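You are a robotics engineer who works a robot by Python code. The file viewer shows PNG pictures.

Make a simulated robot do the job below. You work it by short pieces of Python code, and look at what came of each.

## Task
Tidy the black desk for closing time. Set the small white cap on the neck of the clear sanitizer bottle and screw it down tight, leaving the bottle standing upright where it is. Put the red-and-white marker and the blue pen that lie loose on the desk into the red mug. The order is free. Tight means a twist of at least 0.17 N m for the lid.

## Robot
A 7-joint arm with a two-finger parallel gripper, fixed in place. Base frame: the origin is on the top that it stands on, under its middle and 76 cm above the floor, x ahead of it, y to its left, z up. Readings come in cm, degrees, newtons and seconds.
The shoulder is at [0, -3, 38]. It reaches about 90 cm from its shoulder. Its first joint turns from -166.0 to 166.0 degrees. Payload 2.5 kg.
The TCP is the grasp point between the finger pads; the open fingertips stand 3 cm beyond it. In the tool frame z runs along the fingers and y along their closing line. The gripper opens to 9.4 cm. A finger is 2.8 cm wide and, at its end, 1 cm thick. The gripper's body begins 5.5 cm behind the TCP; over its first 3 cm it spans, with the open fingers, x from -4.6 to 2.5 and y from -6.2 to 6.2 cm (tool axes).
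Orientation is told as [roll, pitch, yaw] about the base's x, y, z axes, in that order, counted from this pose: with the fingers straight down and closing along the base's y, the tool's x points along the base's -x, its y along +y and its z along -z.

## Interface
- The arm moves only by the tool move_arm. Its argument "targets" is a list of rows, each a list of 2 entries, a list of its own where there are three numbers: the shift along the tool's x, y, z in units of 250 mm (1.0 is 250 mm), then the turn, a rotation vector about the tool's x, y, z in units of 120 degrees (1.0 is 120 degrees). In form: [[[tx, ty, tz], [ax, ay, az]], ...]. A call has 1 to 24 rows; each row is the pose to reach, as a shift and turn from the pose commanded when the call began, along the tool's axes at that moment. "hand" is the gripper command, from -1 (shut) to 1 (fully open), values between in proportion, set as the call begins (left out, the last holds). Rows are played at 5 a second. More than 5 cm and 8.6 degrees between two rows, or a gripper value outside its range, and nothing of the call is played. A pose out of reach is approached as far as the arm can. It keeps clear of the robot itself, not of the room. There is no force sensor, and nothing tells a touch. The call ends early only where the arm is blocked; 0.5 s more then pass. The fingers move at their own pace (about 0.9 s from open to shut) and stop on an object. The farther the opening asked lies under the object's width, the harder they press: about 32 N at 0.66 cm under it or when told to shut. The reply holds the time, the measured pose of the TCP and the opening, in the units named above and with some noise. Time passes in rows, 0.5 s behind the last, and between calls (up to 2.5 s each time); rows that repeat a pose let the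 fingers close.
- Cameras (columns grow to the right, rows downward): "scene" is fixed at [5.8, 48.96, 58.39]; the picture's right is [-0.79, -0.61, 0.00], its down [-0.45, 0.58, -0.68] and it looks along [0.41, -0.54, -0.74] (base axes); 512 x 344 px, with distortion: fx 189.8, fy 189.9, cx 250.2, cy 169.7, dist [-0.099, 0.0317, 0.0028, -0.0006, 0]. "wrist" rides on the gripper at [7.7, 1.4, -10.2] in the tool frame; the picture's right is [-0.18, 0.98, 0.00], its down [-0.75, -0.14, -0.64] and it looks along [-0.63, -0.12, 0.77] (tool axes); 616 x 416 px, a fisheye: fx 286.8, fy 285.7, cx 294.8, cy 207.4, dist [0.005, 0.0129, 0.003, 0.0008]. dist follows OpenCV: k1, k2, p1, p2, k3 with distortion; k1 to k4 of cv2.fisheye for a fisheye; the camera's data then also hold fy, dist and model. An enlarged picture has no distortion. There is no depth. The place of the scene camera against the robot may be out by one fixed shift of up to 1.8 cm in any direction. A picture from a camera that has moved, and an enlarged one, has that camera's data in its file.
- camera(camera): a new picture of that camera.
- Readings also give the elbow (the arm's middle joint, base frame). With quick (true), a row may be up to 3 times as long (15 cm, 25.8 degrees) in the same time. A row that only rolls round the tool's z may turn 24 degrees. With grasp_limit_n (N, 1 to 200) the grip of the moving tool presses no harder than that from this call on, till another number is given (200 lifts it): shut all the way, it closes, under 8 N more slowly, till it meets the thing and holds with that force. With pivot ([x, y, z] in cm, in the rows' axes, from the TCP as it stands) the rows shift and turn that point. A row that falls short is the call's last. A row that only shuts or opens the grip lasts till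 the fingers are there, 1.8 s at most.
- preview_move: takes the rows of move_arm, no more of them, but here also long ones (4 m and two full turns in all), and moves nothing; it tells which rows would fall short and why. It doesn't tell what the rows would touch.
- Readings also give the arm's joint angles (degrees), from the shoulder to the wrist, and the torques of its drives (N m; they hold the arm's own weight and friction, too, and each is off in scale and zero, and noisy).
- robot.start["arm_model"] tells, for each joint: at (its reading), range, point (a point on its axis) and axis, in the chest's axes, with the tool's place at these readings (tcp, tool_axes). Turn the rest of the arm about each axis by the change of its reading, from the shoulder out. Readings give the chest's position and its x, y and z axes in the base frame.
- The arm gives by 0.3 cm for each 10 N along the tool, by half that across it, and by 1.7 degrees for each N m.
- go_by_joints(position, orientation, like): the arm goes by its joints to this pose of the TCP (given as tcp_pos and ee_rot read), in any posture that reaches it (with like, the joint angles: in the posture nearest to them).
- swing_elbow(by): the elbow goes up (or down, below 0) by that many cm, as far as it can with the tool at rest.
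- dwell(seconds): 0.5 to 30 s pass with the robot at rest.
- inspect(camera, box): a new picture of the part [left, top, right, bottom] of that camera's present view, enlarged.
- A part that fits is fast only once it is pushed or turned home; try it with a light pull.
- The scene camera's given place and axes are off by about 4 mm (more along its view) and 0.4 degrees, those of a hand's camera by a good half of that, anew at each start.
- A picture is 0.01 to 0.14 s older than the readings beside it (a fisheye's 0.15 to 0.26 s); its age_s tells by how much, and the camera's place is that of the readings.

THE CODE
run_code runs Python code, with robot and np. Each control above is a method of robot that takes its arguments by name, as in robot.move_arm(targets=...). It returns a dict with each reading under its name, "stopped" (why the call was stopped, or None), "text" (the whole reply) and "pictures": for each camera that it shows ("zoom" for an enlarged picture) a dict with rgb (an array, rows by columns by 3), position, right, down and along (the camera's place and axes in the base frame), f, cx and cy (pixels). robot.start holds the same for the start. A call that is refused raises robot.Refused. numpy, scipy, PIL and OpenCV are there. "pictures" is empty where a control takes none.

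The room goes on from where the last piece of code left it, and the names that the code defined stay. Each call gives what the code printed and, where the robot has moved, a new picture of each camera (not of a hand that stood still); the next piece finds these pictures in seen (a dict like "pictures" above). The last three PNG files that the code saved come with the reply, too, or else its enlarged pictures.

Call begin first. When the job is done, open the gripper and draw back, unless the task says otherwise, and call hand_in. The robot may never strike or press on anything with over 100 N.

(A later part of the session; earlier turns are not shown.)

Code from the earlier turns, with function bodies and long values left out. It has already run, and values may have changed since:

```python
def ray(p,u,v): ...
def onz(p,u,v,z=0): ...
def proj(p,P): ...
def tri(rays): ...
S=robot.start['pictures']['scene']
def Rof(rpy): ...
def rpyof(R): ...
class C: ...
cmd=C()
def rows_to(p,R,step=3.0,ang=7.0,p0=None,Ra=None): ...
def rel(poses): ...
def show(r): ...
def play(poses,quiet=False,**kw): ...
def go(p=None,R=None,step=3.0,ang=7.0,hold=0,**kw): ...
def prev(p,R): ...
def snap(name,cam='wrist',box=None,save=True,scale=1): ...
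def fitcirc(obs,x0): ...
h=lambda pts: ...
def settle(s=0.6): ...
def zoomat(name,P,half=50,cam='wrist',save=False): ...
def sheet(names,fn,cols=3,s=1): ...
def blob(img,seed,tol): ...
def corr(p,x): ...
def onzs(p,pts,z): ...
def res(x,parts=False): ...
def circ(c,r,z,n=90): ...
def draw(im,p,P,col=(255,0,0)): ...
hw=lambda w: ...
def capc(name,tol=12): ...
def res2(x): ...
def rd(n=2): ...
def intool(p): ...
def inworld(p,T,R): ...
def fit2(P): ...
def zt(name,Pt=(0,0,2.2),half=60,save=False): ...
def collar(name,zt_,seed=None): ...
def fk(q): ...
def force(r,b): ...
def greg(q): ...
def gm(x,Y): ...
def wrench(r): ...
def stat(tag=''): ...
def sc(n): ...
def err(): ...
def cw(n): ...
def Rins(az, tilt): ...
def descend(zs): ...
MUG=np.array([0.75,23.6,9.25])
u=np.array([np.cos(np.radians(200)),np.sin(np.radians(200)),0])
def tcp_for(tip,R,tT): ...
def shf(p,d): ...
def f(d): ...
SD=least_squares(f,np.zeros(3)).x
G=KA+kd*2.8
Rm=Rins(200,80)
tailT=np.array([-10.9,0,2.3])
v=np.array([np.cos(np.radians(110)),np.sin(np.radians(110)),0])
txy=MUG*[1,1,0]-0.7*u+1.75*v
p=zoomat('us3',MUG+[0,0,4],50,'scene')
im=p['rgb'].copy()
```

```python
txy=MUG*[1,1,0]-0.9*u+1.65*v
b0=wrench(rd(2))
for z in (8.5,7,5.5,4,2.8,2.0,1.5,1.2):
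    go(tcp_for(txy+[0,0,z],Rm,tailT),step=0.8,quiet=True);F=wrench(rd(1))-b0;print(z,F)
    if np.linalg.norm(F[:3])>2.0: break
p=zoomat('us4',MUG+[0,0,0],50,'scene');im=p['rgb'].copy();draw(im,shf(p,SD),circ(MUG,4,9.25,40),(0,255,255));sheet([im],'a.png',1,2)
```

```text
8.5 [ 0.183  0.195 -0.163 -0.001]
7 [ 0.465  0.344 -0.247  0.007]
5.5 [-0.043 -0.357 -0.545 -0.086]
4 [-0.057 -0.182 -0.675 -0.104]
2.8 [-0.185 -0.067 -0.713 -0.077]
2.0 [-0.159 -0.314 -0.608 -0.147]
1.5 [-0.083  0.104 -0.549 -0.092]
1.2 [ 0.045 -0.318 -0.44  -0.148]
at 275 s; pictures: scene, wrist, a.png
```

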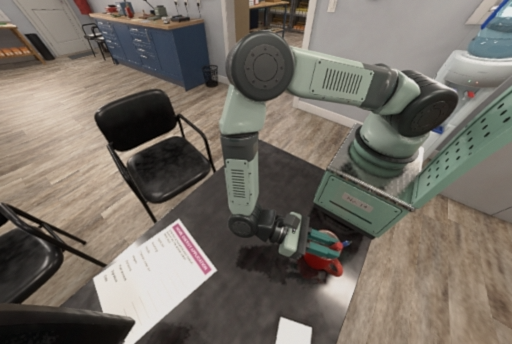

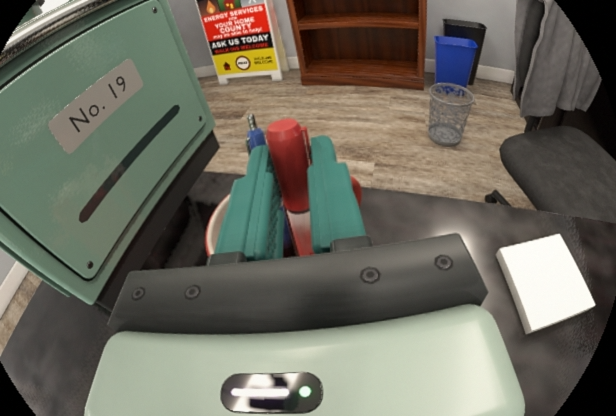

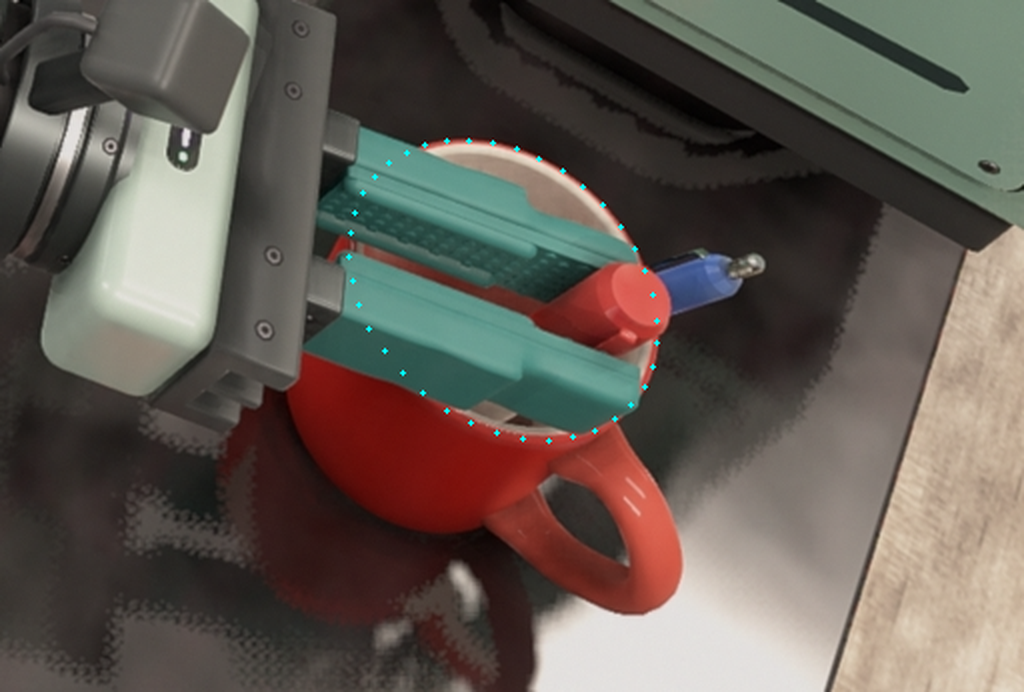

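```python
go(hand=hw(3.3),hold=5,quiet=True);settle(1);zoomat('x0',MUG+[0,0,0],45,'scene')
go(cmd.p+cmd.R@[0,0,-5]+[0,0,1.5],step=1.0,quiet=True);settle();zoomat('x1',MUG+[0,0,0],45,'scene')
go(cmd.p+[2,1,7],step=2,quiet=True)
go([10,28,25],Rins(200,30),step=2.5,ang=6,quiet=True,hand=1);show(settle(1.5));zoomat('x2',MUG,80)
sheet(['x0','x1','x2'],'a.png',3)
```

```text
t 284.4 tcp [9.94, 27.99, 25.0] rot [0.0, 30.1, 19.9] w 9.41 | cmd [10. 28. 25.] [-0. 30. 20.] | q [-47.6, 28.2, 15.4, 122.1, 15.8, 54.3, 30.9] tq [-0.2, -13.67, 1.19, -3.0, 0.31, 0.53, -0.11] stopped None
at 284 s; pictures: scene, wrist, a.png
```

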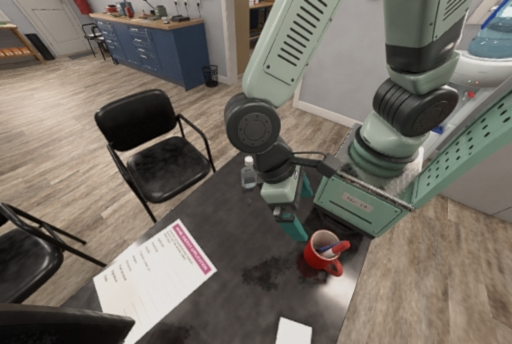

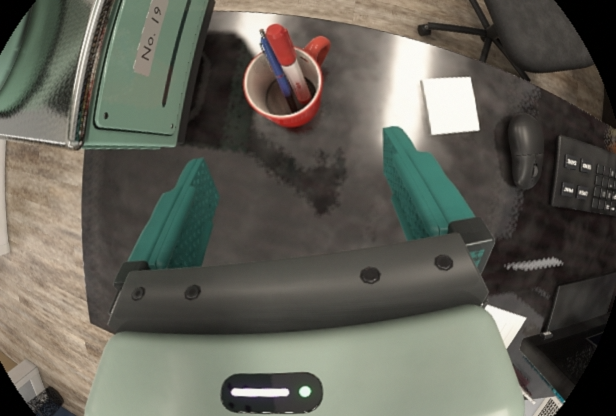

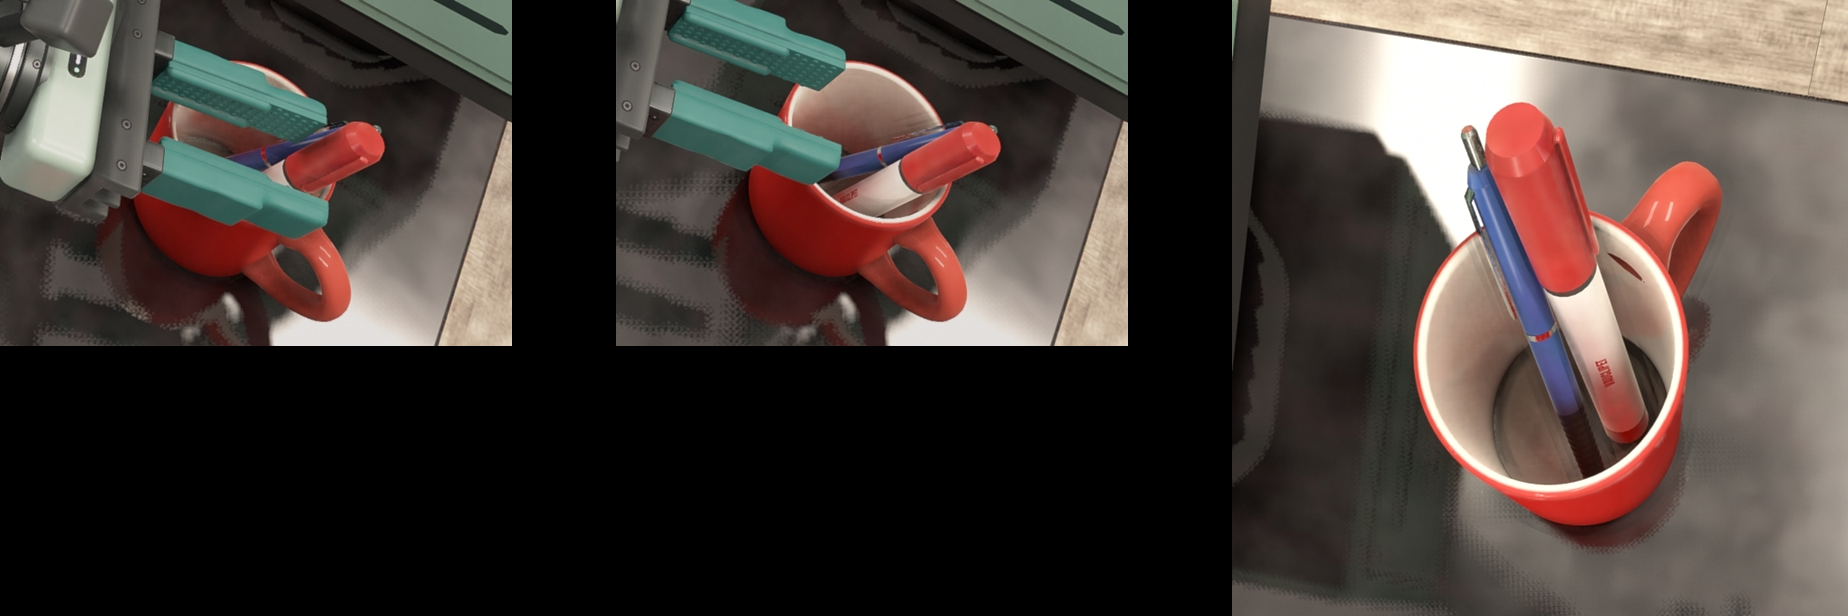

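```python
go([30,18,30],[0,0,-45],quiet=True);settle()
yaw=-45;A=[];B=[]
for k in range(6):
    yaw-=4;r=go(None,[0,0,yaw],ang=2,quiet=True);A.append(wrench(r)[3]);B.append(wrench(rd(1))[3])
print(np.round(A,3),np.round(B,3),np.mean(A),np.mean(B))
go([31,17,23],[0,0,-34],quiet=True);settle();zoomat('f0',[33.4,14.3,10],60)
go([42,2,36],[0,0,0],quiet=True);show(settle(2))
zoomat('f1',[34.2,12.8,7],25,'scene');zoomat('f2',MUG,45,'scene');s_now=snap('sn','scene',save=False)
sheet(['f0','f1','f2'],'a.png',3);sheet([S['rgb'][130:,80:380],s_now['rgb'][130:,80:380]],'b.png',2,3)
```

```text
[-0.     0.02   0.015  0.036  0.04  -0.002] [-0.015 -0.004 -0.005 -0.007 -0.005 -0.032] 0.018034570917224116 -0.011183313544823742
t 301.7 tcp [41.93, 1.91, 35.91] rot [0.2, 0.2, -0.1] w 9.41 | cmd [42.  2. 36.] [0. 0. 0.] | q [-9.2, 16.1, -3.0, 109.4, 1.2, 54.7, 5.7] tq [-0.04, -12.94, -0.19, -5.33, 0.06, -0.02, -0.12] stopped None
at 302 s; pictures: scene, wrist, a.png, b.png
```

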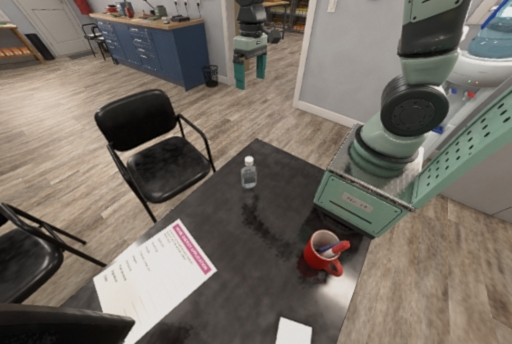

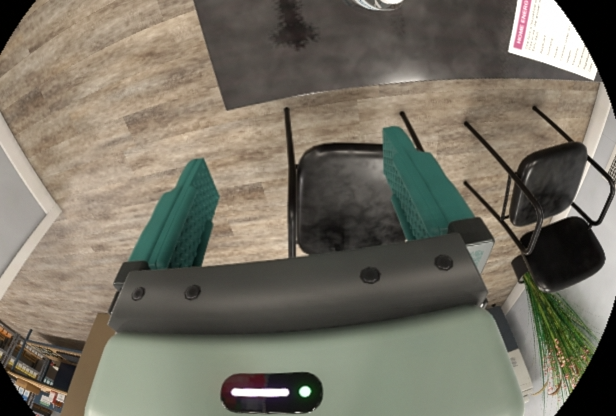

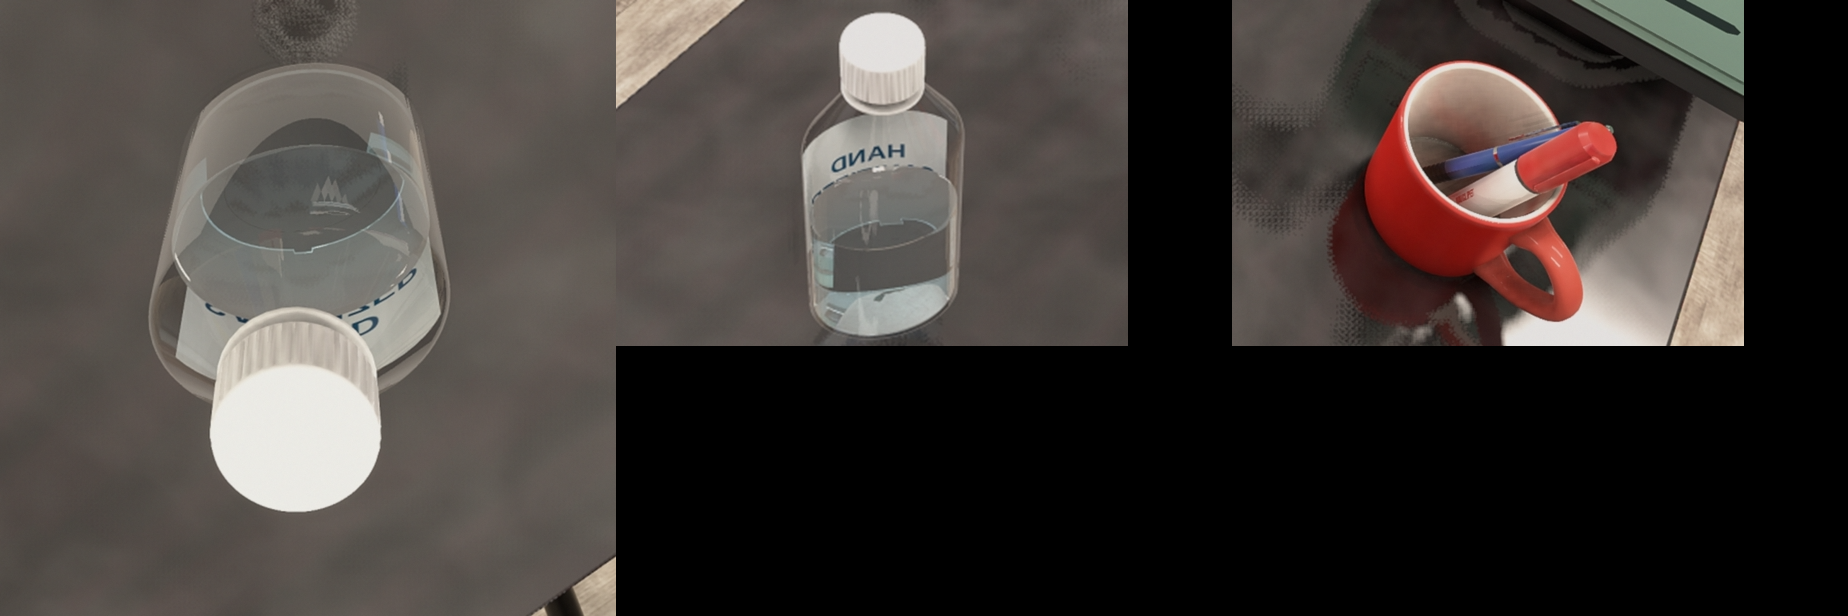

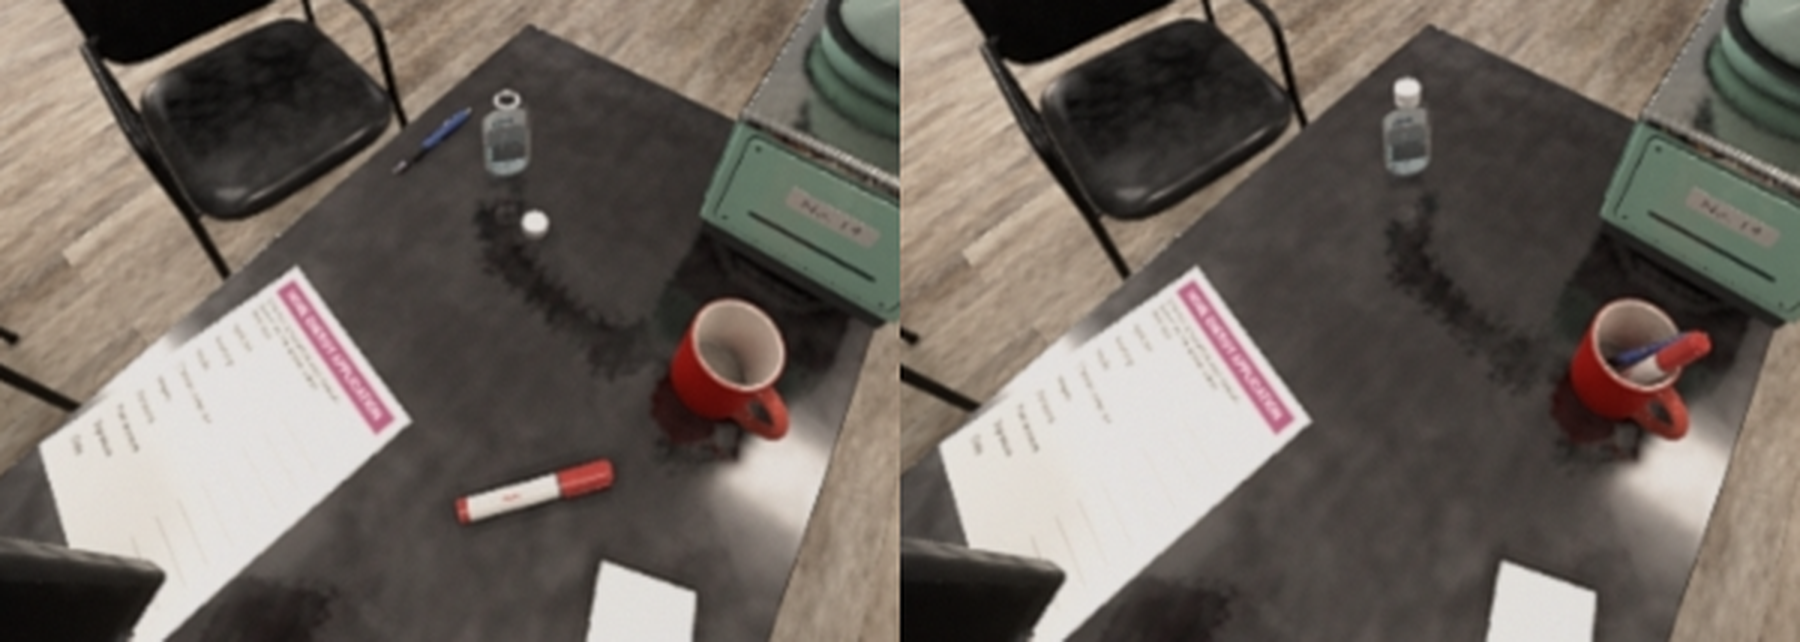

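Request:
hand_in()

```text
Handed in.
```

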